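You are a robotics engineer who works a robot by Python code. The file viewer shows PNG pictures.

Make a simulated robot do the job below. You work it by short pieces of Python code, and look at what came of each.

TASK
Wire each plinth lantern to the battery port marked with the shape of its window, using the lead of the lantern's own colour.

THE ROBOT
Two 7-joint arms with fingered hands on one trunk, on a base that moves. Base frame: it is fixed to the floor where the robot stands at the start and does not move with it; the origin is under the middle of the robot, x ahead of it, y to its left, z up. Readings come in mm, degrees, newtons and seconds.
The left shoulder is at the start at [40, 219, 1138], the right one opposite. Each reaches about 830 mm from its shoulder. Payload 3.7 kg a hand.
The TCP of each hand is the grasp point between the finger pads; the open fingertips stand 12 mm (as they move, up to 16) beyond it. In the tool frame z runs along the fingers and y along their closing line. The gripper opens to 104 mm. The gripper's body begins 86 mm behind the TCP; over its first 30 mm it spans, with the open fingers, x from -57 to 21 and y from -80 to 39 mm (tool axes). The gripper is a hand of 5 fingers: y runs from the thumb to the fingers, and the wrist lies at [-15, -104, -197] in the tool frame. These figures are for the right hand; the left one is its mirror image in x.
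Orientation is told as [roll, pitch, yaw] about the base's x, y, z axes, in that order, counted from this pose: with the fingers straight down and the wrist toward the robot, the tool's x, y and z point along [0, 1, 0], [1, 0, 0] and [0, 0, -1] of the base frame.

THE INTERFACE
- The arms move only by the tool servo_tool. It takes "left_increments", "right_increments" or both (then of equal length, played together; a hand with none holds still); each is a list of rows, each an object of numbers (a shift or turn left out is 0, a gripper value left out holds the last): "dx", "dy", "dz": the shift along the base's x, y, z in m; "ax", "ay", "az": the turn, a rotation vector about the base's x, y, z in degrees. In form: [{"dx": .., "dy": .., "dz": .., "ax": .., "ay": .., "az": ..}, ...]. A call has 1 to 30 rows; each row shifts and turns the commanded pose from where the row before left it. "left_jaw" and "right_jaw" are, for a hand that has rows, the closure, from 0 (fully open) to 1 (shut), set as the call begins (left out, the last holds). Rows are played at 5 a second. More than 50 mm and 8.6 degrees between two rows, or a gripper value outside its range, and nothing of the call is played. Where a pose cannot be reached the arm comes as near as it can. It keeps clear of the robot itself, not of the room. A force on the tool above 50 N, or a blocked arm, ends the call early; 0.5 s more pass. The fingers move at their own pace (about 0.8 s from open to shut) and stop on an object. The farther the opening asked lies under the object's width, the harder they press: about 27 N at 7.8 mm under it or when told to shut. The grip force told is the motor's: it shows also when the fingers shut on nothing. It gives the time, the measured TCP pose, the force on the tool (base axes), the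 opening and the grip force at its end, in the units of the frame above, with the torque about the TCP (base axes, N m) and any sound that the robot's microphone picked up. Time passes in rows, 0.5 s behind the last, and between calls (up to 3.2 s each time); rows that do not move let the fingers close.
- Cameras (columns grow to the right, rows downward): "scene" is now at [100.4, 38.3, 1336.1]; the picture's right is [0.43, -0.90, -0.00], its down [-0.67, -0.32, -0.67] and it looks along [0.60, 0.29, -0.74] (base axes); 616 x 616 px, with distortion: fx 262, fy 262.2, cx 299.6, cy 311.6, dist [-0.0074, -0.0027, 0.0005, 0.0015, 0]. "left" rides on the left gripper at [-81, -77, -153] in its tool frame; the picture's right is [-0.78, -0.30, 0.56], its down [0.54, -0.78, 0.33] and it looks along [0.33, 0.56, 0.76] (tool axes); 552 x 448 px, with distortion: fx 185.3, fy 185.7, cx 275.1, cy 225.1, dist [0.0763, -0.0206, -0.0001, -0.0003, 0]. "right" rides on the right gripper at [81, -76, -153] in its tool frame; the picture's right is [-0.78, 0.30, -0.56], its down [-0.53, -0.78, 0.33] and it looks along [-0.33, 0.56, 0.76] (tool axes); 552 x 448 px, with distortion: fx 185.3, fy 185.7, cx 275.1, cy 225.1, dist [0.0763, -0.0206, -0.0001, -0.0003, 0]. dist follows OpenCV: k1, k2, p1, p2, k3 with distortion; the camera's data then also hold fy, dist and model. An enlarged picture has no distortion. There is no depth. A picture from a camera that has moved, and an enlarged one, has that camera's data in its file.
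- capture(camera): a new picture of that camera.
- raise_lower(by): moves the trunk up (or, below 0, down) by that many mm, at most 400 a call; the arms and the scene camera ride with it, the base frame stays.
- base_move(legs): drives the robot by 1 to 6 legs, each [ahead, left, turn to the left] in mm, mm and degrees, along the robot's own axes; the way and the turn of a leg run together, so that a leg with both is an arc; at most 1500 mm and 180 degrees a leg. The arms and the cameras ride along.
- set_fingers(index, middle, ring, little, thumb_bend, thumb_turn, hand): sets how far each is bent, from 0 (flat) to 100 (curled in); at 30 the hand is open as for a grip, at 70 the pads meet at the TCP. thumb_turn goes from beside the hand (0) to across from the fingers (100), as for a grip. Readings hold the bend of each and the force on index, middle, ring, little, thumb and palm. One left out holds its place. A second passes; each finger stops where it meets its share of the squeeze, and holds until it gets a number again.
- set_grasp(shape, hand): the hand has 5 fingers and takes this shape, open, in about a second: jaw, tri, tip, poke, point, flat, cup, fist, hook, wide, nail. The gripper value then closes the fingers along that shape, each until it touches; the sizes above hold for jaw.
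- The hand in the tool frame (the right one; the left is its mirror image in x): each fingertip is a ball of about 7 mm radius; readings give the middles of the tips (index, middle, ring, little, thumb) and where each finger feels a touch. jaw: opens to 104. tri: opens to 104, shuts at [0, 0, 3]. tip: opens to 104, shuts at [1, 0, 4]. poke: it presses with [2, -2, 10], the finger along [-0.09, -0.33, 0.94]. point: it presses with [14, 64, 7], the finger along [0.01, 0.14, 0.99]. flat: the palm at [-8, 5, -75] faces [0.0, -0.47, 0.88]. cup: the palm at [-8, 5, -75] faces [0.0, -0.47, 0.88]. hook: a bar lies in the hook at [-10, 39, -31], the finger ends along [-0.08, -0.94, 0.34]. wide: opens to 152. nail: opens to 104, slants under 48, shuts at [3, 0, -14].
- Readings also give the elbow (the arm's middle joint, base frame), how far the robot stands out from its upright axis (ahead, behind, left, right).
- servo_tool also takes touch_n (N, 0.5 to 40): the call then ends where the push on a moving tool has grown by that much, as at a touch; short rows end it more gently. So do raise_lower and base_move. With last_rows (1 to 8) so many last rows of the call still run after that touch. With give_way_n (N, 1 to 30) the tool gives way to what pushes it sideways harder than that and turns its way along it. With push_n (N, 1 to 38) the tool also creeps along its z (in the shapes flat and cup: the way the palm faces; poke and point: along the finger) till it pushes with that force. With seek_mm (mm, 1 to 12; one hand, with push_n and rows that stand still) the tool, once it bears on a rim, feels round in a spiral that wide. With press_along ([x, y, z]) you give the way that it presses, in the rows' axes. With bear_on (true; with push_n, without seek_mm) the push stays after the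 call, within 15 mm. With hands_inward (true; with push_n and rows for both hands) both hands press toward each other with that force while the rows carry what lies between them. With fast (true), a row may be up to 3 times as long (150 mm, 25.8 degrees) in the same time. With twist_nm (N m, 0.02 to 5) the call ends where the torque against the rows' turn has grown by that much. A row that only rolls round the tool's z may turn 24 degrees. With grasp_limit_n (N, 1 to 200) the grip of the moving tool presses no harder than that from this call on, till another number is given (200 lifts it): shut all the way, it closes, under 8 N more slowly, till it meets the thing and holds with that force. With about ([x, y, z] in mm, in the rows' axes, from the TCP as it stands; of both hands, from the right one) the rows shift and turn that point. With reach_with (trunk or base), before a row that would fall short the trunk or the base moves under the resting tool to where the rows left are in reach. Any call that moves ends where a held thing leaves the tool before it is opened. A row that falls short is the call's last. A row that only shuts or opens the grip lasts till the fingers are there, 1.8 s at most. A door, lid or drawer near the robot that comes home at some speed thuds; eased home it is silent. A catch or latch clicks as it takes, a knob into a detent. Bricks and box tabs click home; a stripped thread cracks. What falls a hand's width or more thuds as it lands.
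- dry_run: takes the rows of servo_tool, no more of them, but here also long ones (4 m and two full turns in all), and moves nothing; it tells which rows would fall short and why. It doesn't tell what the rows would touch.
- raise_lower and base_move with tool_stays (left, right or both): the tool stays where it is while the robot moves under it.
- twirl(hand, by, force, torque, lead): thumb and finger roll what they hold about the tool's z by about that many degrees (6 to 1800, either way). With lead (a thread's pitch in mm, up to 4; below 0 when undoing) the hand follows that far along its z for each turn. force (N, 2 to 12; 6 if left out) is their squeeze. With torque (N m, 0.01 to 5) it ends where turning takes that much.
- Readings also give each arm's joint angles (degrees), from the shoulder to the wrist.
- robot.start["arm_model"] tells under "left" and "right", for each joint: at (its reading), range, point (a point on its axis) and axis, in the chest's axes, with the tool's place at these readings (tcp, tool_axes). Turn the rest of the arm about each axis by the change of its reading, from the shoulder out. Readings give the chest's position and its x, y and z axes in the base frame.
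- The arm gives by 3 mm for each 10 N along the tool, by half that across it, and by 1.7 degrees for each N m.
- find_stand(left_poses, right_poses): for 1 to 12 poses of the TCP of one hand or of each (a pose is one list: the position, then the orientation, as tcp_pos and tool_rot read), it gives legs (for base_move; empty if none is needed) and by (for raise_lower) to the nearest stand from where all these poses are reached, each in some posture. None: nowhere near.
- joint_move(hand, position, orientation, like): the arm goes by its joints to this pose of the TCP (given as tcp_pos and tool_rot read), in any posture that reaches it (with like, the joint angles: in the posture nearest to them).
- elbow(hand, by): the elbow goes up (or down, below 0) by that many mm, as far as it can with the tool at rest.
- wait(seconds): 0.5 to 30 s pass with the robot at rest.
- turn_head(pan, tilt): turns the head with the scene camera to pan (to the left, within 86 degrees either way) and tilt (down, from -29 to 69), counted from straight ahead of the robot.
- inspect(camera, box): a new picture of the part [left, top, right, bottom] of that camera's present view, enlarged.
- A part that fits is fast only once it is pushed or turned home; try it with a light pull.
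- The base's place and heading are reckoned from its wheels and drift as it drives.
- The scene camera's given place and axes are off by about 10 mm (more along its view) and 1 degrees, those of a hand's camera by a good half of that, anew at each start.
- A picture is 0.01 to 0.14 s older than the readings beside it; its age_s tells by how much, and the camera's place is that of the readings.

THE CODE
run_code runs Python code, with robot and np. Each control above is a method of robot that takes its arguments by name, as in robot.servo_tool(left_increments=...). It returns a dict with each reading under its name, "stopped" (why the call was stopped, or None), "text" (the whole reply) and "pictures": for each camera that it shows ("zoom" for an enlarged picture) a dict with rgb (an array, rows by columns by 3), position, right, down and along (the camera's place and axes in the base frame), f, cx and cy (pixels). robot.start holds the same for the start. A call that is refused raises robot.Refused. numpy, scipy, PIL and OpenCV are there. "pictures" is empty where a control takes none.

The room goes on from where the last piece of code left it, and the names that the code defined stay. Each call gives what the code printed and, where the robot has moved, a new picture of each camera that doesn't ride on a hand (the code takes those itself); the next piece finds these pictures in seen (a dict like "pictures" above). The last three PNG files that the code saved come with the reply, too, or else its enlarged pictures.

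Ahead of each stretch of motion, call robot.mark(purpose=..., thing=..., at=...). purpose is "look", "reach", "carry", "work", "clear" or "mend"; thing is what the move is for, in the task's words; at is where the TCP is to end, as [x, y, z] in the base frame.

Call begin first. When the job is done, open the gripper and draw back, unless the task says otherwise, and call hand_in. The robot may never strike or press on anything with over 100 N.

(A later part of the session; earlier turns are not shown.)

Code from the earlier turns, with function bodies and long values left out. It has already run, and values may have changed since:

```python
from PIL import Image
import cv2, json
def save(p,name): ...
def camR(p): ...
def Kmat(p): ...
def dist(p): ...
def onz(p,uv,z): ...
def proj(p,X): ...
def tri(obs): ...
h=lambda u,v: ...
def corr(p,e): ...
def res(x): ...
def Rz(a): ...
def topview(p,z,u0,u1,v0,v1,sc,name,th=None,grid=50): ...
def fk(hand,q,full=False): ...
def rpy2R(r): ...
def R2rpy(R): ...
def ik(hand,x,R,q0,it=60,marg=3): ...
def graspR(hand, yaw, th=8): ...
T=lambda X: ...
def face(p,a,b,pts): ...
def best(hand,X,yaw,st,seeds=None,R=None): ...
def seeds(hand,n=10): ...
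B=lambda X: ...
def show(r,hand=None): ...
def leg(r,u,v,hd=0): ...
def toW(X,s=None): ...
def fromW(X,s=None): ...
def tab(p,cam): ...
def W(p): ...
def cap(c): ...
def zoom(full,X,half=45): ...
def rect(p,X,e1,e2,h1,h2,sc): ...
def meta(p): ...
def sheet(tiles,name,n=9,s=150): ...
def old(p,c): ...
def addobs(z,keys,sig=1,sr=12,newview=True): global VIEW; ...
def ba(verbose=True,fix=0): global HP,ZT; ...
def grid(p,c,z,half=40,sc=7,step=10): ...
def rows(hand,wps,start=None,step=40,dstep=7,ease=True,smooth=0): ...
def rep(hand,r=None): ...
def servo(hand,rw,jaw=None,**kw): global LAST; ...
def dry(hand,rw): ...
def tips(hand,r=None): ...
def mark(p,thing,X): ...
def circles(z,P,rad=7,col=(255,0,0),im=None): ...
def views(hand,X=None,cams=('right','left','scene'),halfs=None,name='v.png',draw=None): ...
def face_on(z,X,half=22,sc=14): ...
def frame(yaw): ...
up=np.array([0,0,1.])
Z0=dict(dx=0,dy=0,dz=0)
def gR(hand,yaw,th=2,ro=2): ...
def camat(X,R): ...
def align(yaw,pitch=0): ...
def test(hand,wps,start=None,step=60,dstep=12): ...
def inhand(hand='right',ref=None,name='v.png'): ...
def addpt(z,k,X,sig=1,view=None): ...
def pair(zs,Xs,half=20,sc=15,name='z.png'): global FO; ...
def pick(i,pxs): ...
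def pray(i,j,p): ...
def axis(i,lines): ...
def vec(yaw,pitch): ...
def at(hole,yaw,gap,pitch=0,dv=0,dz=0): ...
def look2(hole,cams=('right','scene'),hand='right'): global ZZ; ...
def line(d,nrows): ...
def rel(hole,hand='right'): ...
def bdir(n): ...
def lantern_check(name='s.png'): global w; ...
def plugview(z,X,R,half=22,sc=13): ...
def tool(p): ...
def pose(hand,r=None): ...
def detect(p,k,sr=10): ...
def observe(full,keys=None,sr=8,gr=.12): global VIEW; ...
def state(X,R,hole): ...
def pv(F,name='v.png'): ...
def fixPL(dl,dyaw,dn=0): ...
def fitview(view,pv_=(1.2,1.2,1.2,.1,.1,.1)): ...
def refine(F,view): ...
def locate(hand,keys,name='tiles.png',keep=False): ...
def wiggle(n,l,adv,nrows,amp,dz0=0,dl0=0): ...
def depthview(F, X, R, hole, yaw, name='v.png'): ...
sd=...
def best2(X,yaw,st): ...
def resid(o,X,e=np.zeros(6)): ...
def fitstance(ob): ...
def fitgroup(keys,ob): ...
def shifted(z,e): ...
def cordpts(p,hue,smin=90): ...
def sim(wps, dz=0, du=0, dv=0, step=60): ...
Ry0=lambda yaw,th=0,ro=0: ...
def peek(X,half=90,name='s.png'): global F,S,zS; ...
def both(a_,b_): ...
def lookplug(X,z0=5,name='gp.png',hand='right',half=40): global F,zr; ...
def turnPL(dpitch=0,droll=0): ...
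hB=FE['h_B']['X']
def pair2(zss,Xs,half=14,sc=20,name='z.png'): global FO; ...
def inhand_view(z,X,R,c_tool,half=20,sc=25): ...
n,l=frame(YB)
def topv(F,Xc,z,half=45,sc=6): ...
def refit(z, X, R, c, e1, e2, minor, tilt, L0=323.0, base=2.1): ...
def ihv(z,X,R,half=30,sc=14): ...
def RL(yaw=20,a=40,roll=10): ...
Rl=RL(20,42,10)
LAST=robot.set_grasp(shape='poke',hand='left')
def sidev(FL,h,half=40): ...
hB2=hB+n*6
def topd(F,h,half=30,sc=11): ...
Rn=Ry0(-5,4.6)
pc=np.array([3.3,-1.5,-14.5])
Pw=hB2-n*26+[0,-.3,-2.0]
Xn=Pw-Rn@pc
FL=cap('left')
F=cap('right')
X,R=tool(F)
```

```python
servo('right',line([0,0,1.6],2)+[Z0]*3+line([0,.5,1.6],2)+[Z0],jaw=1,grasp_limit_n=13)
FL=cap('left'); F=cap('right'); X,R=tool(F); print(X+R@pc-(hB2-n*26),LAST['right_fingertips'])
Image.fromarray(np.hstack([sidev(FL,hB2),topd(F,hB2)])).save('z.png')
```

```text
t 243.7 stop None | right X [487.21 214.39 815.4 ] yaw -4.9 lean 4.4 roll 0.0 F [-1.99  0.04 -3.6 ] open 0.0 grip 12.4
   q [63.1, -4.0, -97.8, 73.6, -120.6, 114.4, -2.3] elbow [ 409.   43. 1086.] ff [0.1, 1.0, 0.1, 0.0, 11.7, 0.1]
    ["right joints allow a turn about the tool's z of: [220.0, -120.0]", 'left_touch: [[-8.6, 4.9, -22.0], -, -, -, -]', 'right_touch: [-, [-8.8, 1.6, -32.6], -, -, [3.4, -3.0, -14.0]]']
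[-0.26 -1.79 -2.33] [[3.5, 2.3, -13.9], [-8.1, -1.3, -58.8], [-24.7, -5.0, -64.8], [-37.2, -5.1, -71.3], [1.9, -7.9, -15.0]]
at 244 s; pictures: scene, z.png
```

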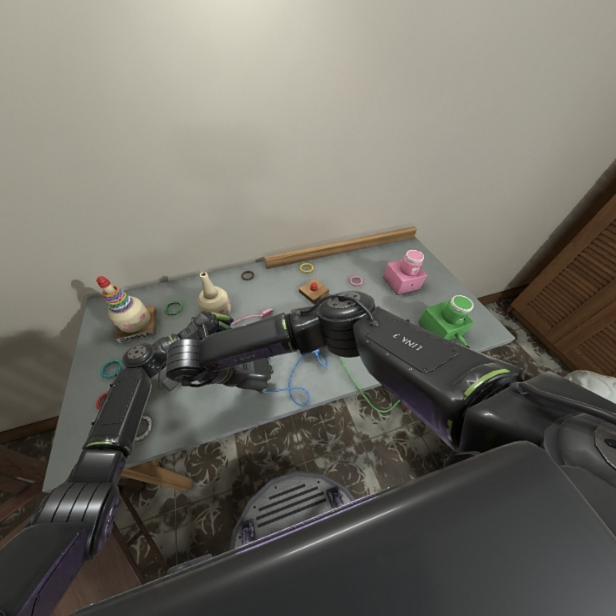

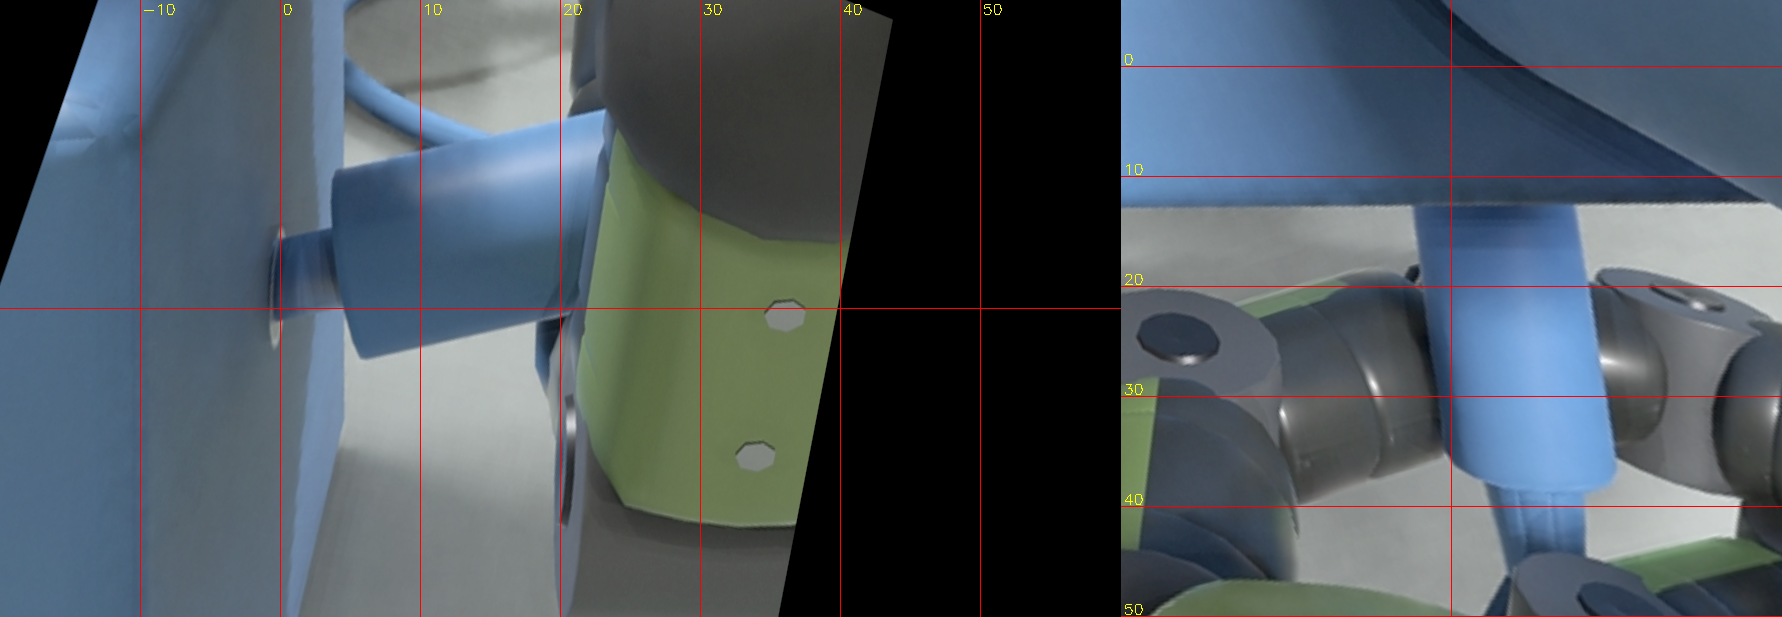

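```python
servo('right',[Z0]*4+line([0,1,3.6],2)+[Z0],jaw=.82)
FL=cap('left'); F=cap('right'); X,R=tool(F); print(X+R@pc-(hB2-n*26),LAST['right_fingertips'])
Image.fromarray(np.hstack([sidev(FL,hB2),topd(F,hB2)])).save('z.png')
```

```text
t 245.9 stop None | right X [487.4  217.79 821.81] yaw -5.0 lean 4.5 roll -0.1 F [-0.06 -0.19 -0.5 ] open 19.3 grip 0.1
   q [63.6, -4.1, -97.4, 73.9, -120.1, 115.0, -2.2] elbow [ 407.   40. 1086.] ff [0.0, 0.0, 0.0, 0.0, 0.0, 0.1]
    ["right joints allow a turn about the tool's z of: [210.0, -190.0]"]
[-0.08  1.59  4.08] [[2.8, 17.1, -14.3], [-9.6, -4.0, -47.7], [-25.2, -5.9, -55.0], [-35.8, -7.7, -61.6], [3.7, -17.6, -15.9]]
at 246 s; pictures: scene, z.png
```

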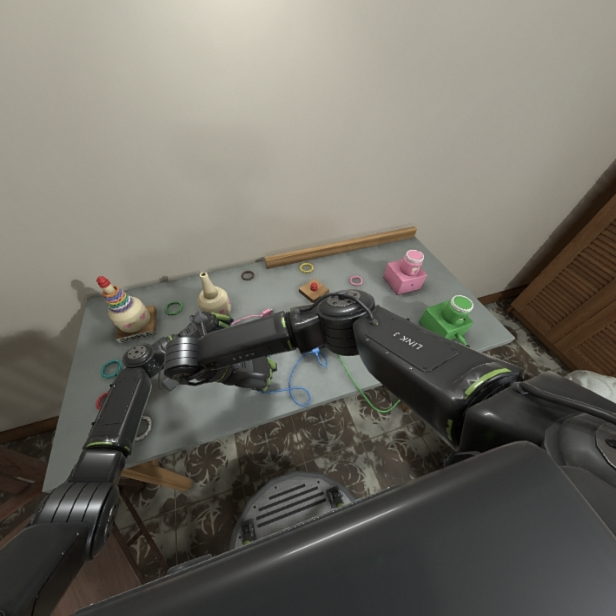

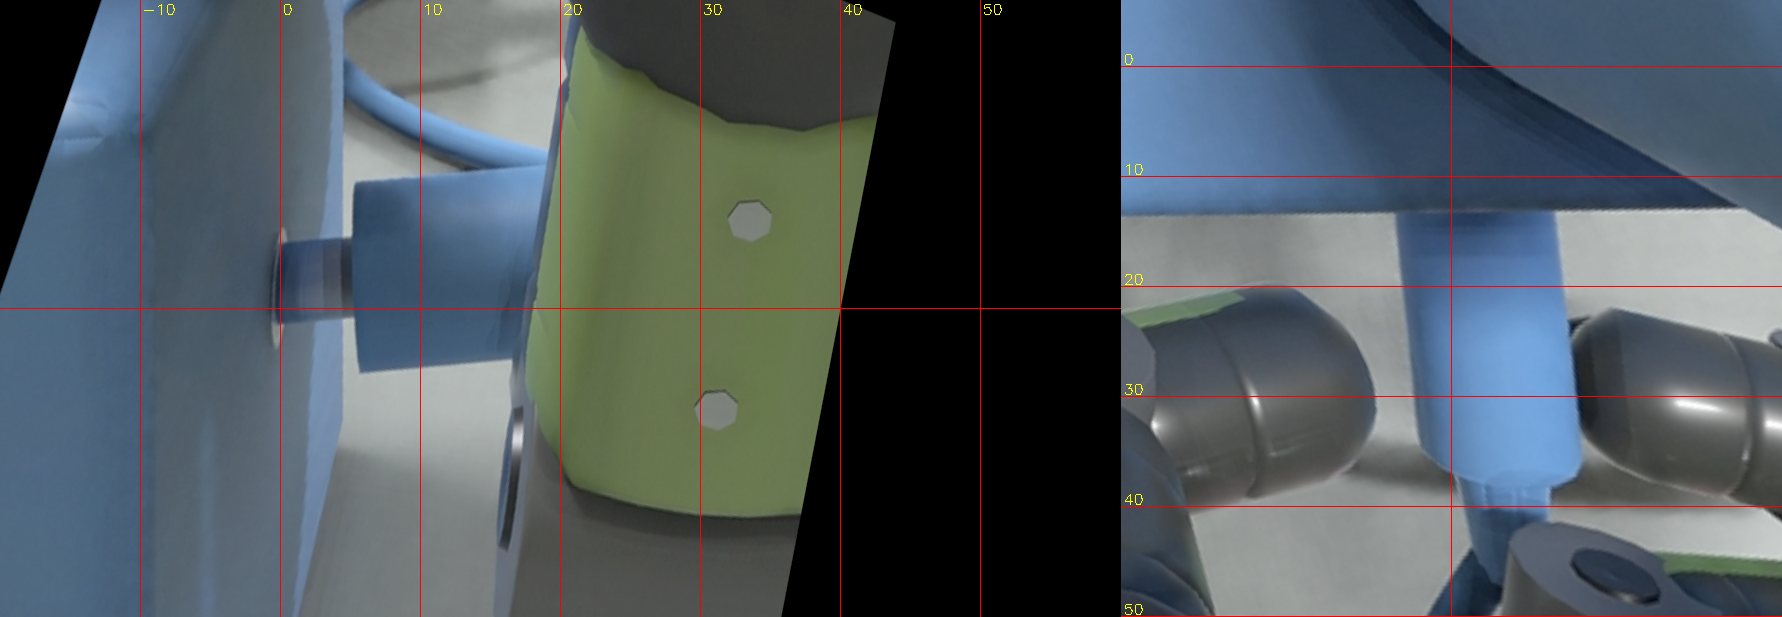

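```python
servo('right',line([0,-2.6,-1.7],2)+[Z0]*5,jaw=1,grasp_limit_n=6)
FL=cap('left'); F=cap('right'); X,R=tool(F); print(X+R@pc-(hB2-n*26),LAST['right_fingertips'])
Image.fromarray(np.hstack([sidev(FL,hB2),topd(F,hB2)])).save('z.png')
```

```text
t 247.6 stop None | right X [487.47 214.17 819.69] yaw -4.9 lean 4.4 roll -0.1 F [-1.49 -0.03 -0.1 ] open 7.9 grip 6.0
   q [63.5, -3.5, -97.5, 74.6, -120.2, 114.9, -2.0] elbow [ 410.   38. 1085.] ff [5.5, 0.1, 0.1, 0.0, 5.7, 0.1]
    ["right joints allow a turn about the tool's z of: [220.0, -120.0]", 'left_mean force: [0.04, -0.12, -0.3]', 'right_mean force: [-0.06, -0.1, 0.15]', 'right_touch: [[3.7, 5.6, -15.6], -, -, -, [2.8, -6.8, -15.8]]']
[ 0.01 -2.03  1.97] [[3.1, 10.3, -15.0], [-9.1, -4.2, -56.3], [-23.6, -6.9, -64.1], [-36.0, -7.0, -69.1], [2.2, -13.8, -16.2]]
at 248 s; pictures: scene, z.png
```

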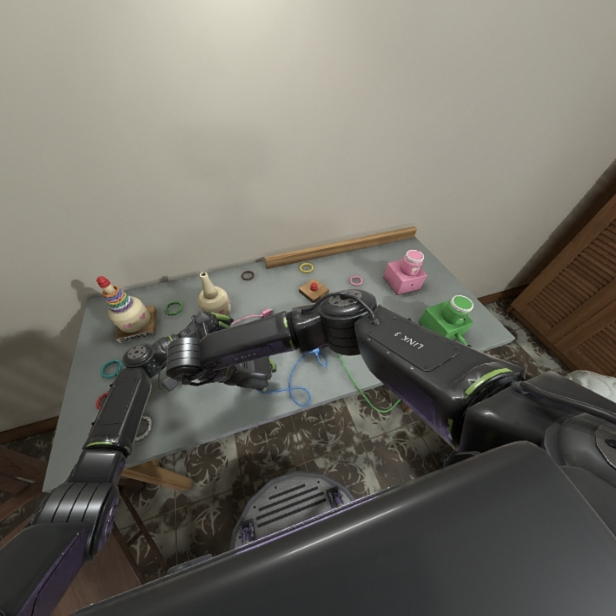

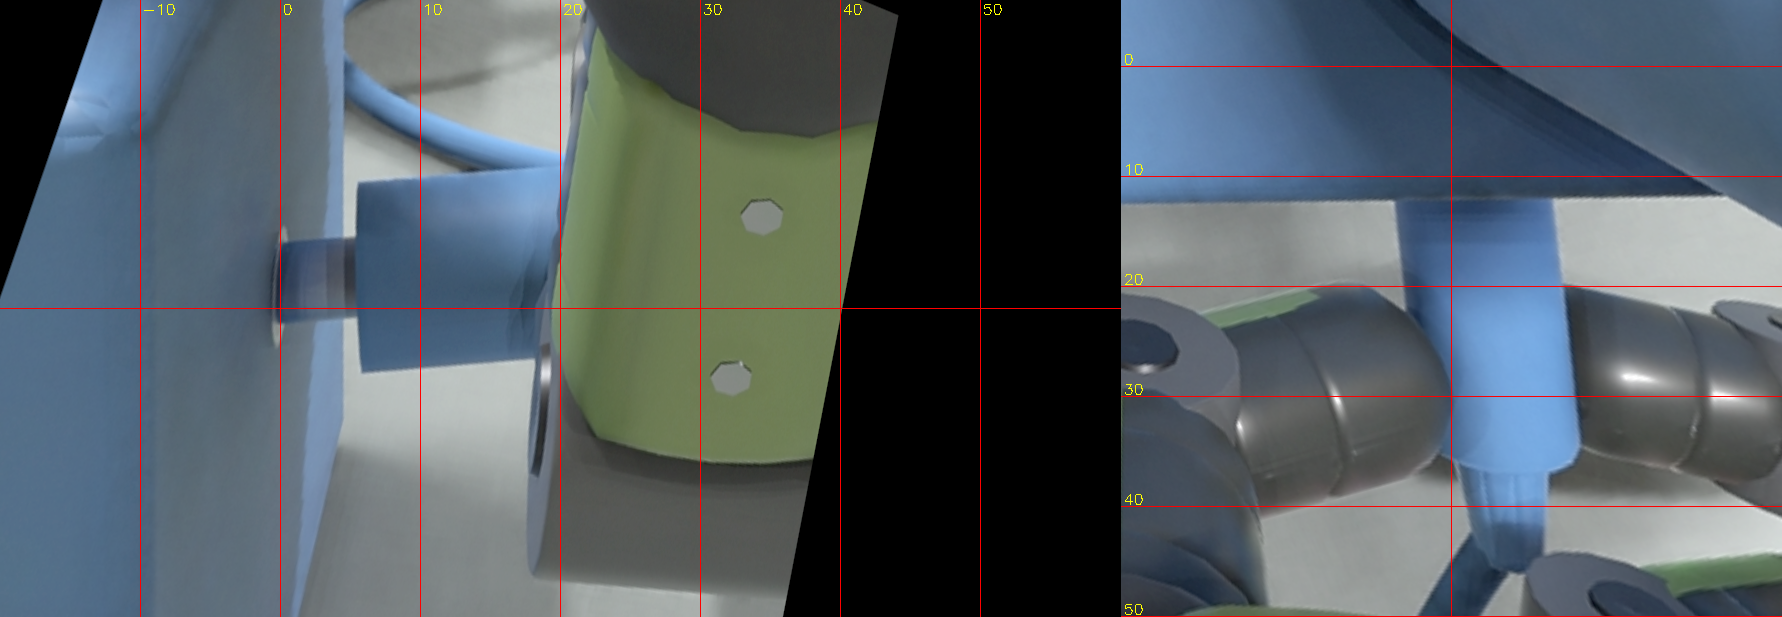

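```python
mark('work','blue lead round plug into the blue lantern',X+n*6)
n,l=frame(-2.0)
servo('right',line(l*2.2-up*.9+n*1.5,4)+wiggle(n,l,12,12,.5)+[Z0],jaw=1,grasp_limit_n=17,touch_n=14)
print([x for x in LAST['text'].split('\n') if 'heard' in x or 'sound' in x],LAST['left_wrist_force'])
FL=cap('left'); F=cap('right'); X,R=tool(F); print(X+R@pc-(hB2-n*26),LAST['right_fingertips'])
Image.fromarray(np.hstack([sidev(FL,hB2),topd(F,hB2)])).save('z.png')
```

```text
t 251.5 stop None | right X [496.78 216.88 816.61] yaw -4.8 lean 4.4 roll 0.0 F [-12.24  -1.25   0.6 ] open 7.1 grip 17.4
   q [63.9, -4.6, -97.9, 71.3, -120.3, 113.6, -4.1] elbow [ 408.   44. 1091.] ff [15.4, 0.1, 0.1, 0.0, 14.1, 0.1]
    ["right joints allow a turn about the tool's z of: [220.0, -180.0]", 'left_touch: [[-8.7, 4.7, -19.4], -, -, -, -]', 'right_touch: [[3.1, 6.9, -15.5], -, -, -, [1.8, -7.3, -15.9]]']
[] [4.8, 1.4, 0.0]
[ 9.33  0.97 -1.12] [[3.5, 9.2, -14.0], [-8.9, -2.5, -58.9], [-23.9, -5.2, -64.9], [-36.9, -6.4, -69.4], [1.4, -12.0, -16.2]]
at 252 s; pictures: scene, z.png
```

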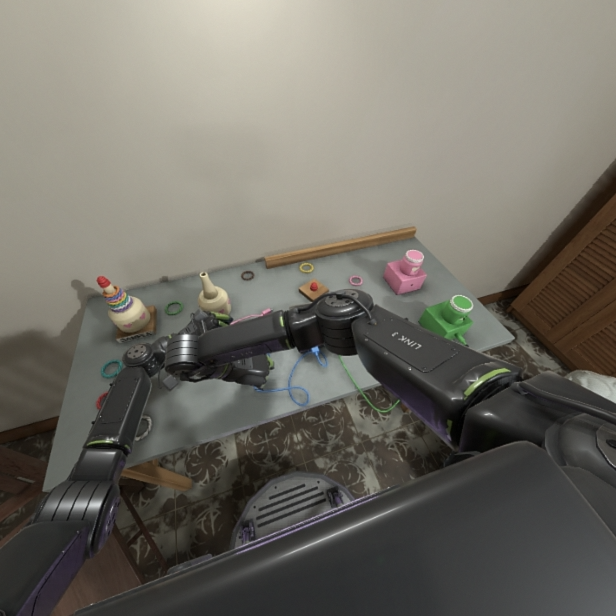

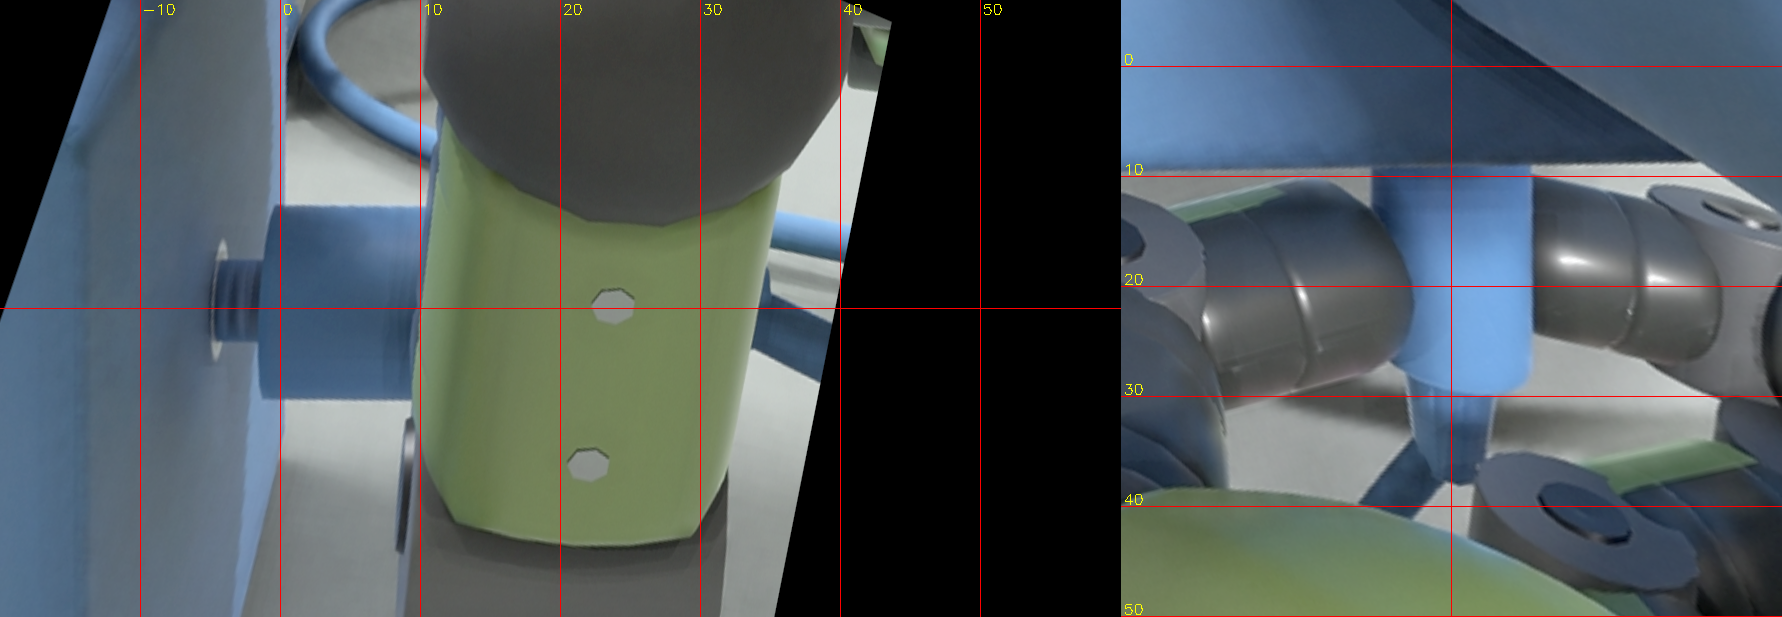

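```python
LAST=robot.servo_tool(right_increments=wiggle(n,l,6,8,.4)+[Z0],left_increments=line(-n*3,8)+[Z0],right_jaw=1,grasp_limit_n=22,touch_n=9); rep('right')
print([x for x in LAST['text'].split('\n') if 'heard' in x or 'sound' in x],LAST['left_wrist_force'])
FL=cap('left'); F=cap('right'); X,R=tool(F); print(X+R@pc-(hB2-n*26),LAST['right_fingertips'])
Image.fromarray(np.hstack([sidev(FL,hB2),topd(F,hB2)])).save('z.png')
```

```text
t 253.8 stop None | right X [501.69 215.49 816.73] yaw -4.8 lean 4.3 roll 0.0 F [-13.23  -1.66  -0.1 ] open 6.4 grip 21.9
   q [64.3, -4.7, -97.9, 70.3, -120.3, 113.2, -5.0] elbow [ 408.   45. 1091.] ff [19.8, 0.0, 0.1, 0.0, 17.2, 0.0]
    ["left joints allow a turn about the tool's z of: [60.0, -30.0]", "right joints allow a turn about the tool's z of: [220.0, -180.0]", 'heard: snap', 'left_touch: [[-10.0, 7.2, -16.8], -, -, -, -]', 'right_touch: [[2.6, 6.3, -15.9], -, -, -, [1.9, -6.5, -16.0]]']
['heard: snap'] [9.9, 7.8, -1.8]
[14.26 -0.41 -1.  ] [[3.5, 9.1, -13.4], [-8.9, -2.5, -58.9], [-25.3, -3.6, -65.0], [-36.9, -6.4, -69.4], [1.1, -12.1, -16.0]]
at 254 s; pictures: scene, z.png
```

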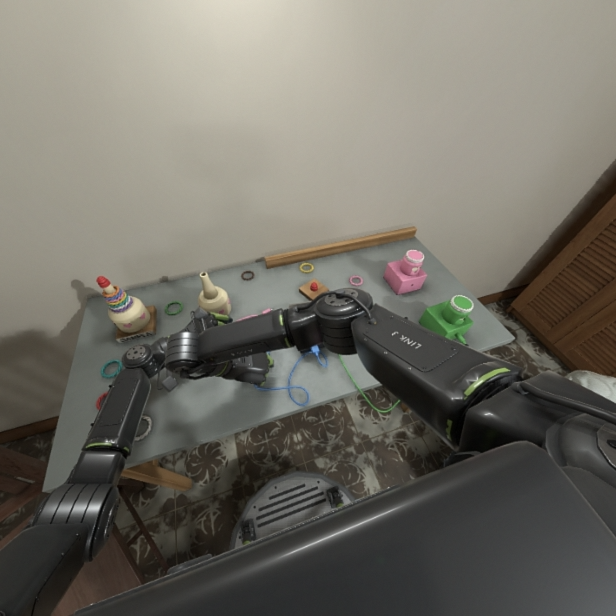

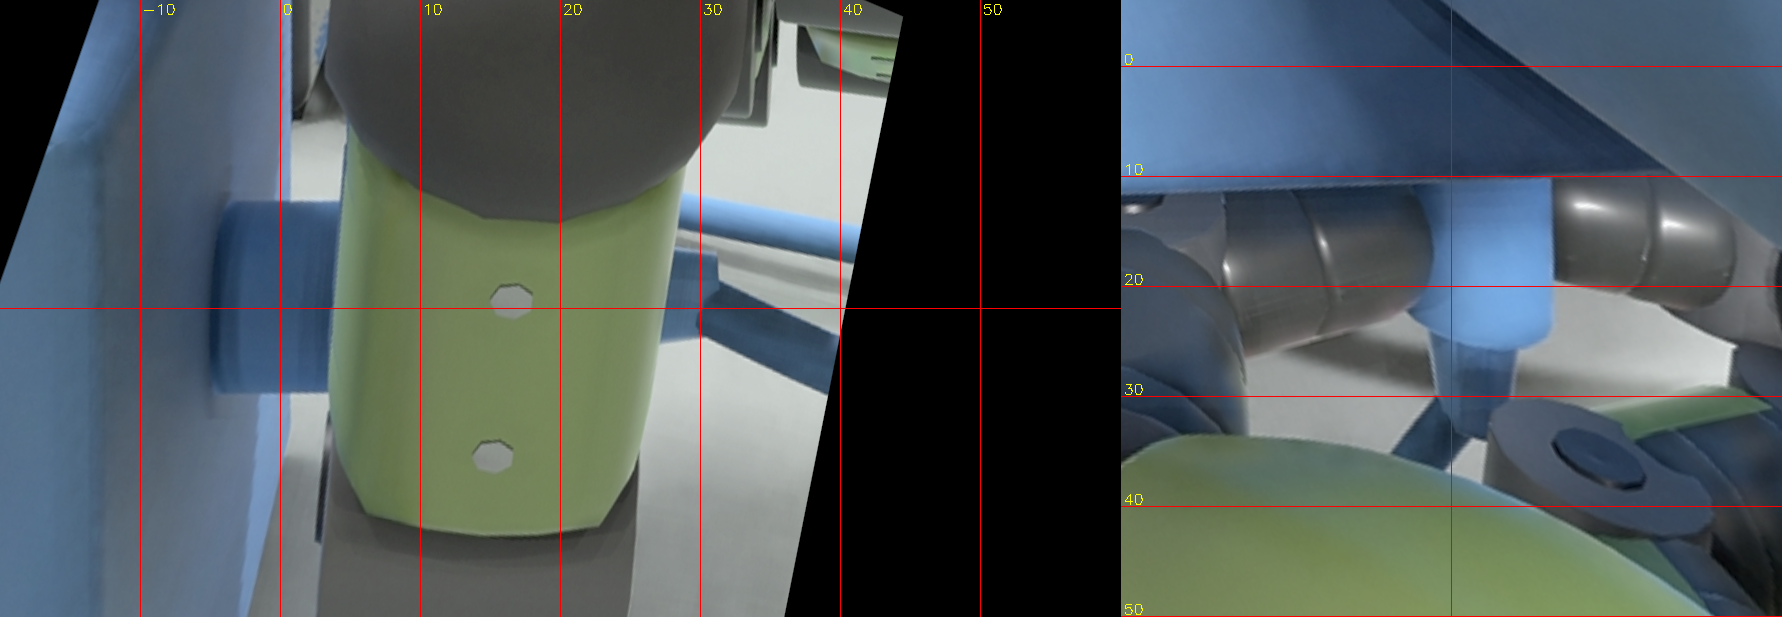

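```python
LAST=robot.servo_tool(right_increments=line(-n*12.5,6)+[Z0]*2,left_increments=line(n*8+l*2,6)+[Z0]*2,right_jaw=1,grasp_limit_n=15); rep('right')
print([x for x in LAST['text'].split('\n') if 'heard' in x or 'sound' in x],LAST['left_wrist_force'])
FL=cap('left'); F=cap('right'); X,R=tool(F)
Image.fromarray(np.hstack([sidev(FL,hB2),topd(F,hB2)])).save('z.png')
```

```text
t 256.7 stop None | right X [497.58 215.65 817.7 ] yaw -4.9 lean 4.5 roll -0.0 F [ 4.36 -0.21  0.7 ] open 6.2 grip 14.7
   q [64.1, -4.4, -97.8, 72.0, -120.2, 113.9, -3.5] elbow [ 408.   44. 1089.] ff [14.0, 0.0, 0.0, 0.1, 13.5, 0.1]
    ["left joints allow a turn about the tool's z of: [50.0, -40.0]", "right joints allow a turn about the tool's z of: [220.0, -180.0]", 'left_mean force: [0.21, 0.05, -0.01]', 'right_mean force: [4.04, 1.5, -0.16]', 'right_touch: [[6.1, 4.7, -15.2], -, -, -, [5.4, -8.2, -14.7]]']
[] [-0.1, -0.8, -0.2]
at 257 s; pictures: scene, z.png
```

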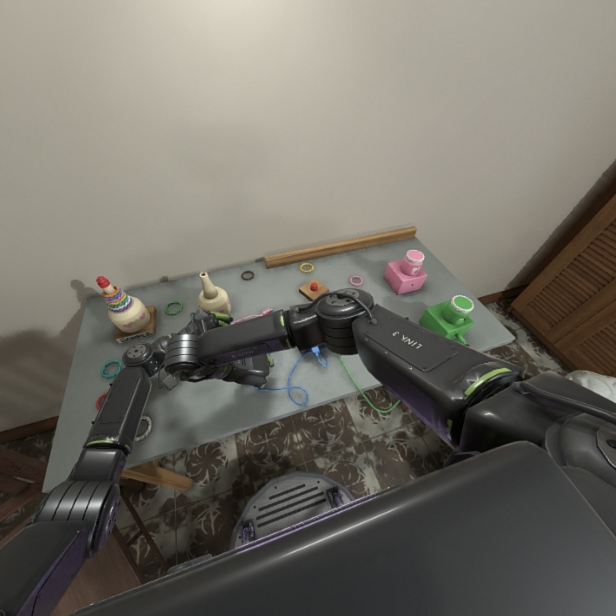

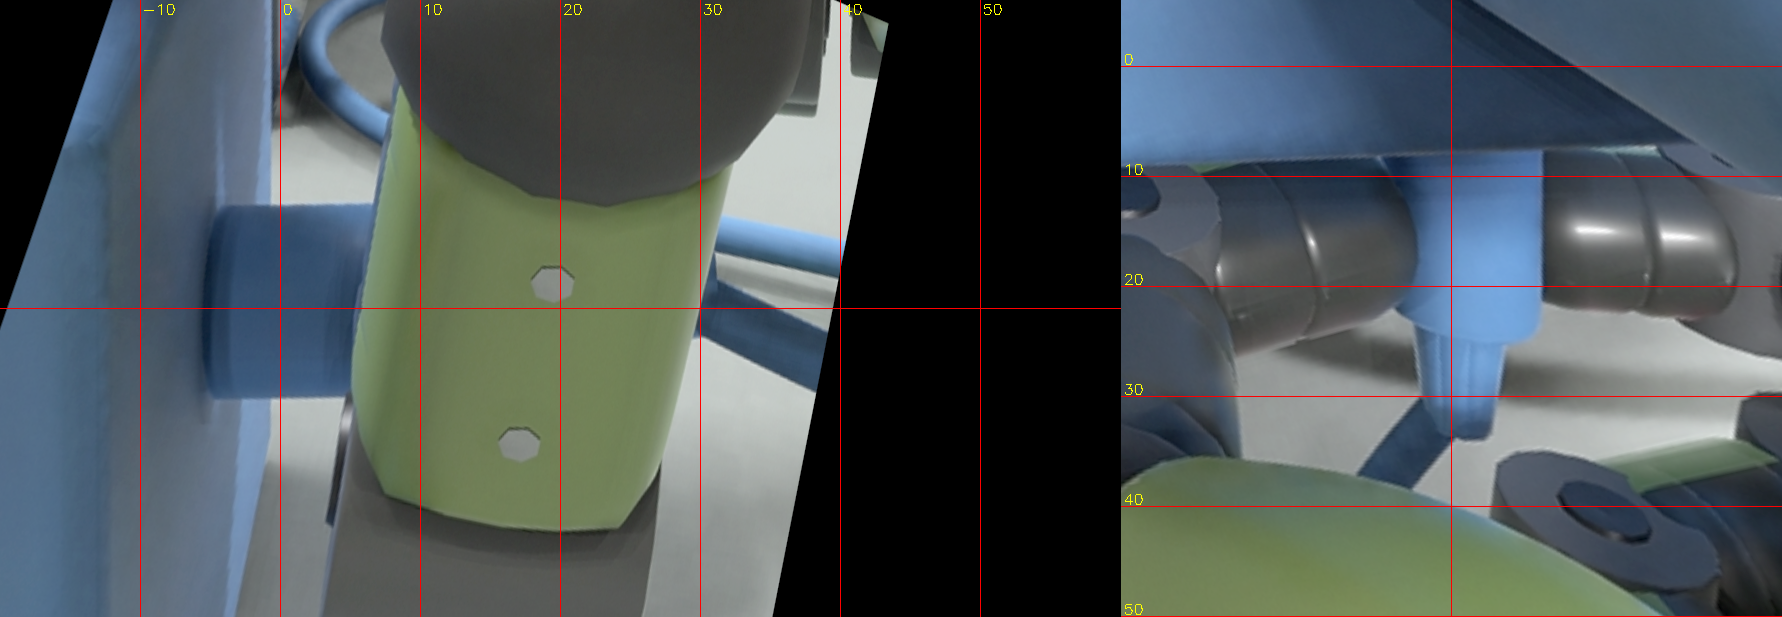

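```python
MIR=np.array([1,1,-1,1,-1,-1,-1])
SD={'right':[np.array(s_,float) for s_ in sd]+[np.array([64,-4,-98,72,-120,114,-3.]),np.array([81,45,-124,78,-82,86,17.]),np.array([27,13,22,60,-109,59,86.])]}
SD['left']=[s_*MIR for s_ in SD['right']]
def best3(hand,X,Rw,st,seeds=None):
    u0,v0,ps,zc=st; Rb=Rz(ps); x=Rb.T@(np.array(X,float)-[u0+3,v0,zc]); R=Rb.T@Rw
    out=[ik(hand,x,R,q0,it=40) for q0 in (seeds if seeds is not None else SD[hand])]; out=[o for o in out if o[0][5]*(1 if hand=='right' else -1)>0] or out
    out.sort(key=lambda o:(o[1]>3,-o[2] if o[1]<=3 else o[1])); o=out[0]
    return o[0],o[1],o[2],o[3]@Rb.T+[u0+3,v0,zc]
def show(nm,hand,X,Rw,sts):
    for st in sts:
        q,e,m,P=best3(hand,X,Rw,st); print(nm,st,'err %.1f marg %.0f'%(e,m),q.round(0),'elbow',P[3].round(0),'wrist',P[5].round(0))
s1=[(85,218,0,1228),(140,218,0,1228),(190,218,0,1228),(190,218,0,1130)]
show('A','left',[715,148,792],gR('left',-76,8,0),s1)
show('B','right',[665,140,792],gR('right',-76,5,0),s1+[(190,280,0,1228),(190,150,0,1228)])
s2=[(u,v,0,1228) for u in (85,140,190) for v in (-130,-60)]
show('C','left',[501,-57,818],gR('left',0,8,0),s2)
show('C2','left',[465,-57,808],gR('left',0,25,0),s2)
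show('D','right',[613,-317,818],gR('right',0,5,0),s2)
show('E','left',[742,-294,843],RL(10,42,10),s2+[(200,-130,0,1130),(200,-130,-15,1228),(200,-130,-15,1130)])
```

```text
A (85, 218, 0, 1228) err 0.0 marg 6 [ 53. -17. -49.  30.  -1. -53.  68.] elbow [ 374.  332. 1057.] wrist [603. 164. 985.]
A (140, 218, 0, 1228) err 0.0 marg 15 [ 43.  -8. -55.  56.  -2. -67.  72.] elbow [ 403.  377. 1007.] wrist [603. 164. 985.]
A (190, 218, 0, 1228) err 0.0 marg 18 [ 35.  -5. -55.  71.  -7. -75.  73.] elbow [421. 393. 976.] wrist [603. 164. 985.]
A (190, 218, 0, 1130) err 0.0 marg 19 [ 41.  -4. -54.  83.  -0. -90.  70.] elbow [451. 400. 902.] wrist [603. 164. 985.]
B (85, 218, 0, 1228) err 106.4 marg 3 [  71.  -14. -108.    5.  -76.  104.    8.] elbow [ 413.   96. 1127.] wrist [ 681.  174. 1035.]
B (140, 218, 0, 1228) err 47.7 marg 3 [  68.  -15.  -86.    5. -102.  105.    9.] elbow [ 462.  101. 1116.] wrist [ 723.  183. 1010.]
B (190, 218, 0, 1228) err 0.0 marg 9 [ 66. -13. -99.  11. -88. 104.  14.] elbow [ 510.   92. 1103.] wrist [759. 196. 987.]
B (190, 218, 0, 1130) err 0.0 marg 10 [  82.    0. -110.   45.  -66.  105.   31.] elbow [ 547.   17. 1082.] wrist [759. 196. 987.]
B (190, 280, 0, 1228) err 0.0 marg 14 [  70.    3. -105.   35.  -80.  101.   21.] elbow [ 529.   64. 1114.] wrist [759. 196. 987.]
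B (190, 150, 0, 1228) err 39.6 marg 11 [ 67. -11. -94.  28. -89. 104.  29.] elbow [ 516.    8. 1106.] wrist [ 735.  174. 1004.]
C (85, -130, 0, 1228) err 12.0 marg 3 [  12.  -20.  -26.   88.  -53. -112.  105.] elbow [204. -27. 943.] wrist [ 459. -158. 1008.]
C (85, -60, 0, 1228) err 69.4 marg 3 [  17.  -20.  -33.   75.  -48. -112.  116.] elbow [232.  41. 953.] wrist [ 466. -134.  988.]
C (140, -130, 0, 1228) err 19.3 marg 3 [   1.  -20.  -29.   98.  -59. -112.  103.] elbow [204. -28. 934.] wrist [ 459. -156. 1005.]
C (140, -60, 0, 1228) err 83.7 marg 3 [   6.  -20.  -36.   86.  -57. -112.  113.] elbow [228.  40. 938.] wrist [ 462. -133.  981.]
C (190, -130, 0, 1228) err 14.5 marg 3 [  -9.  -20.  -33.  106.  -64. -112.  103.] elbow [204. -30. 935.] wrist [ 458. -158. 1007.]
C (190, -60, 0, 1228) err 816.0 marg 3 [116. -20. 144. 141. 161.  -6. 169.] elbow [ 512.   62. 1345.] wrist [ 436.  246. 1129.]
C2 (85, -130, 0, 1228) err 1187.6 marg 3 [ 119.  -20.  144.  129.  161.  -81. -157.] elbow [ 400.   -8. 1362.] wrist [ 399.  182. 1138.]
C2 (85, -60, 0, 1228) err 821.1 marg 3 [110. -20. 144. 141. 161.  -2. 169.] elbow [ 417.   62. 1317.] wrist [ 321.  246. 1110.]
C2 (140, -130, 0, 1228) err 1135.3 marg 3 [ 111.  -20.  144.  141.  161.  -21. -119.] elbow [ 471.   -8. 1320.] wrist [ 377.  176. 1111.]
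C2 (140, -60, 0, 1228) err 1131.2 marg 3 [ 137.  -20.  144.  141.  161.  -26. -145.] elbow [ 402.   62. 1438.] wrist [ 409.  246. 1209.]
C2 (190, -130, 0, 1228) err 1114.6 marg 3 [ 121.  -20.  144.  141.  161.  -33. -130.] elbow [ 500.   -8. 1371.] wrist [ 445.  176. 1149.]
C2 (190, -60, 0, 1228) err 1118.4 marg 3 [ 135.  -20.  144.  141.  161.  -22. -143.] elbow [ 458.   62. 1430.] wrist [ 458.  246. 1202.]
D (85, -130, 0, 1228) err 0.0 marg 24 [  79.   16. -115.   71. -114.   91.  -24.] elbow [ 431. -417. 1161.] wrist [ 581. -213. 1013.]
D (85, -60, 0, 1228) err 0.0 marg 27 [  79.   26. -114.   76. -118.   88.  -28.] elbow [ 414. -402. 1164.] wrist [ 581. -213. 1013.]
D (140, -130, 0, 1228) err 0.0 marg 23 [  81.   20. -119.   86. -113.   92.  -13.] elbow [ 482. -440. 1170.] wrist [ 581. -213. 1013.]
D (140, -60, 0, 1228) err 0.0 marg 24 [  80.   31. -117.   91. -119.   91.  -18.] elbow [ 458. -428. 1170.] wrist [ 581. -213. 1013.]
D (190, -130, 0, 1228) err 0.0 marg 21 [  82.   22. -121.   98. -113.   94.   -4.] elbow [ 529. -452. 1175.] wrist [ 581. -213. 1013.]
D (190, -60, 0, 1228) err 0.0 marg 21 [  80.   35. -119.  102. -121.   94.  -10.] elbow [ 498. -445. 1172.] wrist [ 581. -213. 1013.]
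E (85, -130, 0, 1228) err 112.9 marg 3 [  57.  -16.  -20.    5.  111.  -62. -109.] elbow [ 392.   -5. 1079.] wrist [631. -87. 929.]
E (85, -60, 0, 1228) err 138.6 marg 6 [ 45. -17. -23.  28. 102. -51. -96.] elbow [ 355.   61. 1029.] wrist [605. -61. 936.]
E (140, -130, 0, 1228) err 59.4 marg 3 [  55.  -16.  -18.    5.  108.  -62. -110.] elbow [ 443.   -2. 1071.] wrist [678. -83. 914.]
E (140, -60, 0, 1228) err 88.9 marg 6 [ 44. -17. -24.  28. 102. -51. -97.] elbow [ 404.   61. 1023.] wrist [651. -62. 922.]
E (190, -130, 0, 1228) err 10.4 marg 4 [  53.  -17.   21.    6.   68.  -64. -111.] elbow [ 489.    5. 1060.] wrist [721. -76. 899.]
E (190, -60, 0, 1228) err 45.7 marg 6 [ 42. -17. -24.  28. 102. -52. -98.] elbow [ 448.   58. 1017.] wrist [690. -68. 910.]
E (200, -130, 0, 1130) err 0.0 marg 20 [ 43.  -3. -36.  53. 105. -51. -75.] elbow [470.  62. 910.] wrist [728. -77. 894.]
E (200, -130, -15, 1228) err 0.0 marg 27 [ 29.   4. -16.  53. 101. -55. -88.] elbow [468.  41. 962.] wrist [728. -77. 894.]
E (200, -130, -15, 1130) err 0.0 marg 34 [ 30.  11. -23.  74.  97. -49. -64.] elbow [480.  78. 870.] wrist [728. -77. 894.]
at 257 s; pictures: none, as the robot has not moved
```

```python
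def flip(q): q=np.array(q,float).copy(); q[4]=(q[4]+180+180)%360-180; q[5]*=-1; q[6]=(q[6]+180+180)%360-180; return q
base_s=[np.array(s_,float) for s_ in sd]+[np.array([64,-4,-98,72,-120,114,-3.]),np.array([81,45,-124,78,-82,86,17.]),np.array([27,13,-22,60,-71,59,94.]),np.array([40,0,-65,85,-150,105,-40.])]
def best3(hand,X,Rw,st,br=None):
    br=br or (1 if hand=='right' else -1)
    u0,v0,ps,zc=st; Rb=Rz(ps); x=Rb.T@(np.array(X,float)-[u0+3,v0,zc]); R=Rb.T@Rw
    seeds=[s_ if br>0 else flip(s_) for s_ in base_s]
    if br<0: seeds+= [np.r_[s_[:6],160] for s_ in seeds if abs(s_[6])>150]
    out=[ik(hand,x,R,q0,it=40,marg=1) for q0 in seeds]; out=[o for o in out if o[0][5]*br>0] or out
    out.sort(key=lambda o:(o[1]>3,-o[2] if o[1]<=3 else o[1])); o=out[0]
    return o[0],o[1],o[2],o[3]@Rb.T+[u0+3,v0,zc]
def show(nm,hand,X,Rw,sts,br=None):
    for st in sts:
        q,e,m,P=best3(hand,X,Rw,st,br); print(nm,st,'err %.1f marg %.0f'%(e,m),q.round(0),'elbow',P[3].round(0),'wrist',P[5].round(0))
s2=[(85,-130,0,1228),(190,-130,0,1228),(190,-130,-15,1228),(140,-130,-15,1228),(190,-130,0,1130)]
for br in (-1,1):
    print(br)
    show('A','left',[715,148,792],gR('left',-76,8,0),[(190,218,0,1228),(190,260,0,1228)],br)
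    show('C','left',[501,-57,818],gR('left',0,8,0),s2,br)
    show('C2','left',[465,-57,808],gR('left',0,25,0),s2,br)
    show('E','left',[742,-294,843],RL(10,42,10),[(190,-130,-15,1228),(190,-130,0,1130)],br)
show('D','right',[613,-317,818],gR('right',0,5,0),s2)
show('Cr','right',[501,-57,818],gR('right',0,8,0),s2)
```

```text
-1
A (190, 218, 0, 1228) err 0.0 marg 25 [ 54.   2. -87.  71.  18. -73.  96.] elbow [ 492.  429. 1045.] wrist [603. 164. 985.]
A (190, 260, 0, 1228) err 0.0 marg 17 [ 54.  -6. -86.  62.  17. -72.  96.] elbow [ 489.  427. 1047.] wrist [603. 164. 985.]
C (85, -130, 0, 1228) err 0.0 marg 2 [  11.  -21.  -25.   88.  -54. -112.  104.] elbow [203. -34. 945.] wrist [ 459. -161. 1011.]
C (190, -130, 0, 1228) err 0.0 marg 17 [  82.   -1. -126.  106.   78.  -95. -155.] elbow [ 545.   69. 1171.] wrist [ 459. -161. 1011.]
C (190, -130, -15, 1228) err 0.0 marg 20 [  80.   13. -127.  115.   78.  -95. -143.] elbow [ 599.   46. 1164.] wrist [ 459. -161. 1011.]
C (140, -130, -15, 1228) err 0.0 marg 19 [  82.   16. -126.  109.   77.  -94. -153.] elbow [ 552.   64. 1175.] wrist [ 459. -161. 1011.]
C (190, -130, 0, 1130) err 0.0 marg 18 [  98.    0. -121.  116.   93.  -96. -154.] elbow [ 549.   73. 1163.] wrist [ 459. -161. 1011.]
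C2 (85, -130, 0, 1228) err 0.0 marg 17 [  79.   -2. -130.   99.   64.  -97. -148.] elbow [ 437.   62. 1158.] wrist [ 368. -161.  980.]
C2 (190, -130, 0, 1228) err 0.0 marg 12 [  75.   -8. -133.  111.   68. -103. -129.] elbow [ 530.   29. 1134.] wrist [ 368. -161.  980.]
C2 (190, -130, -15, 1228) err 0.0 marg 13 [  74.    1. -134.  118.   71. -101. -116.] elbow [ 577.  -17. 1128.] wrist [ 368. -161.  980.]
C2 (140, -130, -15, 1228) err 0.0 marg 14 [  77.    6. -133.  114.   69. -100. -126.] elbow [ 539.   12. 1145.] wrist [ 368. -161.  980.]
C2 (190, -130, 0, 1130) err 0.0 marg 12 [  95.  -11. -126.  124.   85.  -99. -125.] elbow [ 541.   11. 1144.] wrist [ 368. -161.  980.]
E (190, -130, -15, 1228) err 0.0 marg 30 [  64.   18. -115.   49. -134.  -45. -137.] elbow [ 572.   82. 1085.] wrist [728. -77. 894.]
E (190, -130, 0, 1130) err 0.0 marg 26 [  77.    3. -121.   48. -136.  -43. -124.] elbow [ 540.   88. 1048.] wrist [728. -77. 894.]
1
A (190, 218, 0, 1228) err 0.0 marg 22 [  73.   -1. -115.   71. -142.   63.  -64.] elbow [ 533.  411. 1126.] wrist [603. 164. 985.]
A (190, 260, 0, 1228) err 0.0 marg 14 [  71.   -9. -114.   62. -140.   63.  -67.] elbow [ 524.  412. 1120.] wrist [603. 164. 985.]
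C (85, -130, 0, 1228) err 0.0 marg 19 [  81.    2. -121.   88. -105.   96.    4.] elbow [ 440.   86. 1168.] wrist [ 459. -161. 1011.]
C (190, -130, 0, 1228) err 0.0 marg 19 [  81.   -0. -126.  106. -102.   96.   25.] elbow [ 544.   72. 1167.] wrist [ 459. -161. 1011.]
C (190, -130, -15, 1228) err 0.0 marg 20 [  80.   13. -127.  115. -102.   95.   37.] elbow [ 598.   48. 1163.] wrist [ 459. -161. 1011.]
C (140, -130, -15, 1228) err 0.0 marg 20 [  81.   17. -125.  109. -103.   95.   27.] elbow [ 551.   68. 1170.] wrist [ 459. -161. 1011.]
C (190, -130, 0, 1130) err 0.0 marg 22 [ 100.   -1. -122.  116.  -86.   93.   26.] elbow [ 547.   67. 1173.] wrist [ 459. -161. 1011.]
C2 (85, -130, 0, 1228) err 0.0 marg 16 [  78.   -1. -129.   99. -117.   99.   31.] elbow [ 436.   66. 1153.] wrist [ 368. -161.  980.]
C2 (190, -130, 0, 1228) err 0.0 marg 12 [  75.   -9. -133.  111. -112.  103.   51.] elbow [ 531.   28. 1135.] wrist [ 368. -161.  980.]
C2 (190, -130, -15, 1228) err 0.0 marg 12 [  75.    0. -135.  118. -108.  100.   64.] elbow [ 577.  -20. 1131.] wrist [ 368. -161.  980.]
C2 (140, -130, -15, 1228) err 0.0 marg 14 [  77.    6. -133.  114. -111.  100.   54.] elbow [ 539.   11. 1146.] wrist [ 368. -161.  980.]
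C2 (190, -130, 0, 1130) err 0.0 marg 11 [  95.  -12. -126.  124.  -94.   98.   55.] elbow [ 540.    9. 1147.] wrist [ 368. -161.  980.]
E (190, -130, -15, 1228) err 0.0 marg 42 [ 47.  19. -73.  49.  -8.  40.  66.] elbow [ 532.   97. 1026.] wrist [728. -77. 894.]
E (190, -130, 0, 1130) err 0.0 marg 29 [ 61.   6. -82.  48. -13.  38.  81.] elbow [512. 103. 980.] wrist [728. -77. 894.]
D (85, -130, 0, 1228) err 0.0 marg 24 [  79.   16. -115.   71. -114.   91.  -24.] elbow [ 431. -417. 1161.] wrist [ 581. -213. 1013.]
D (190, -130, 0, 1228) err 0.0 marg 21 [  82.   22. -121.   98. -113.   94.   -4.] elbow [ 529. -452. 1175.] wrist [ 581. -213. 1013.]
D (190, -130, -15, 1228) err 0.0 marg 22 [  81.    4. -120.   84. -114.   93.  -15.] elbow [ 474. -439. 1167.] wrist [ 581. -213. 1013.]
D (140, -130, -15, 1228) err 0.0 marg 23 [  78.    1. -117.   70. -115.   92.  -25.] elbow [ 427. -418. 1156.] wrist [ 581. -213. 1013.]
D (190, -130, 0, 1130) err 0.0 marg 19 [  98.   24. -123.  108. -100.   96.   -4.] elbow [ 529. -460. 1162.] wrist [ 581. -213. 1013.]
Cr (85, -130, 0, 1228) err 0.0 marg 1 [  71.  -22. -113.   55. -108.  103.   -5.] elbow [ 398. -215. 1128.] wrist [ 459.   47. 1011.]
Cr (190, -130, 0, 1228) err 0.0 marg 1 [  72.  -22. -117.   76. -100.  104.   17.] elbow [ 505. -216. 1132.] wrist [ 459.   47. 1011.]
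Cr (190, -130, -15, 1228) err 125.9 marg 1 [  59.  -22. -111.   67. -120.  114.    2.] elbow [ 445. -283. 1076.] wrist [497. -10. 981.]
Cr (140, -130, -15, 1228) err 155.5 marg 1 [  60.  -22. -108.   57. -123.  111.   -7.] elbow [ 398. -284. 1081.] wrist [501. -29. 977.]
Cr (190, -130, 0, 1130) err 2.3 marg 1 [  92.  -22. -114.   87.  -82.  103.   20.] elbow [ 520. -213. 1134.] wrist [ 460.   47. 1011.]
at 257 s; pictures: none, as the robot has not moved
```

```python
def quick(hand,X,Rw,st,q0):
    u0,v0,ps,zc=st; Rb=Rz(ps); q,e,m,P=ik(hand,Rb.T@(np.array(X,float)-[u0+3,v0,zc]),Rb.T@Rw,q0,it=40,marg=1); return (m if e<2 else -e)
qa=[73,-1,-115,71,-142,63,-64]; qb=[82,0,-110,45,-66,105,31]
for zc in (1130,1228):
  for ps in (0,10):
    print(zc,ps,[[ (round(quick('left',[725,150,792],gR('left',-70,8,0),(u,v,ps,zc),qa)),round(quick('right',[665,140,792],gR('right',-76,5,0),(u,v,ps,zc),qb))) for v in (218,255,290)] for u in (170,195)])
qe=[47,19,-73,49,-8,40,66]; qd=[82,22,-121,98,-113,94,-4]; qc=[81,0,-126,106,-102,96,25]
for zc in (1130,1228):
  for ps in (0,-10,-20):
    print(zc,ps,[[ (round(quick('left',[742,-294,843],RL(5,48,10),(u,v,ps,zc),qe)),round(quick('right',[613,-317,818],gR('right',0,8,0),(u,v,ps,zc),qd)),round(quick('left',[465,-57,808],gR('left',0,25,0),(u,v,ps,zc),qc))) for v in (-130,-90)] for u in (150,170,195)])
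Image.fromarray(np.hstack([cv2.resize(FL['rgb'],(828,672)),cv2.resize(F['rgb'],(828,672))])).save('z.png')
```

```text
1130 0 [[(22, 6), (16, 8), (9, 10)], [(23, 11), (17, 12), (10, 13)]]
1130 10 [[(10, 13), (2, 14), (-93, 14)], [(11, 16), (5, 16), (-49, 16)]]
1228 0 [[(18, -19), (11, -9), (3, 12)], [(19, 12), (13, 14), (6, 15)]]
1228 10 [[(5, 15), (-76, 17), (-230, 18)], [(8, 19), (-13, 19), (-133, 20)]]
1130 0 [[(-21, 19, 15), (-35, 19, 10)], [(18, 19, 13), (-8, 18, 8)], [(26, 19, 11), (18, 18, 6)]]
1130 -10 [[(35, 21, 18), (27, 21, 16)], [(40, 21, 17), (33, 21, 14)], [(44, 21, 15), (37, 21, 11)]]
1130 -20 [[(54, 21, 13), (48, 23, 19)], [(57, 21, 11), (50, 22, 18)], [(60, 21, 10), (53, 22, 17)]]
1228 0 [[(-57, 22, 14), (-70, 23, 12)], [(-39, 22, 13), (-52, 22, 11)], [(-17, 21, 12), (-31, 21, 9)]]
1228 -10 [[(-20, 23, 14), (-32, 25, 15)], [(5, 23, 13), (-15, 24, 14)], [(33, 22, 13), (23, 23, 13)]]
1228 -20 [[(31, 19, 13), (19, 25, 15)], [(43, 21, 12), (35, 25, 15)], [(50, 22, 12), (44, 24, 15)]]
at 257 s; pictures: z.png
```

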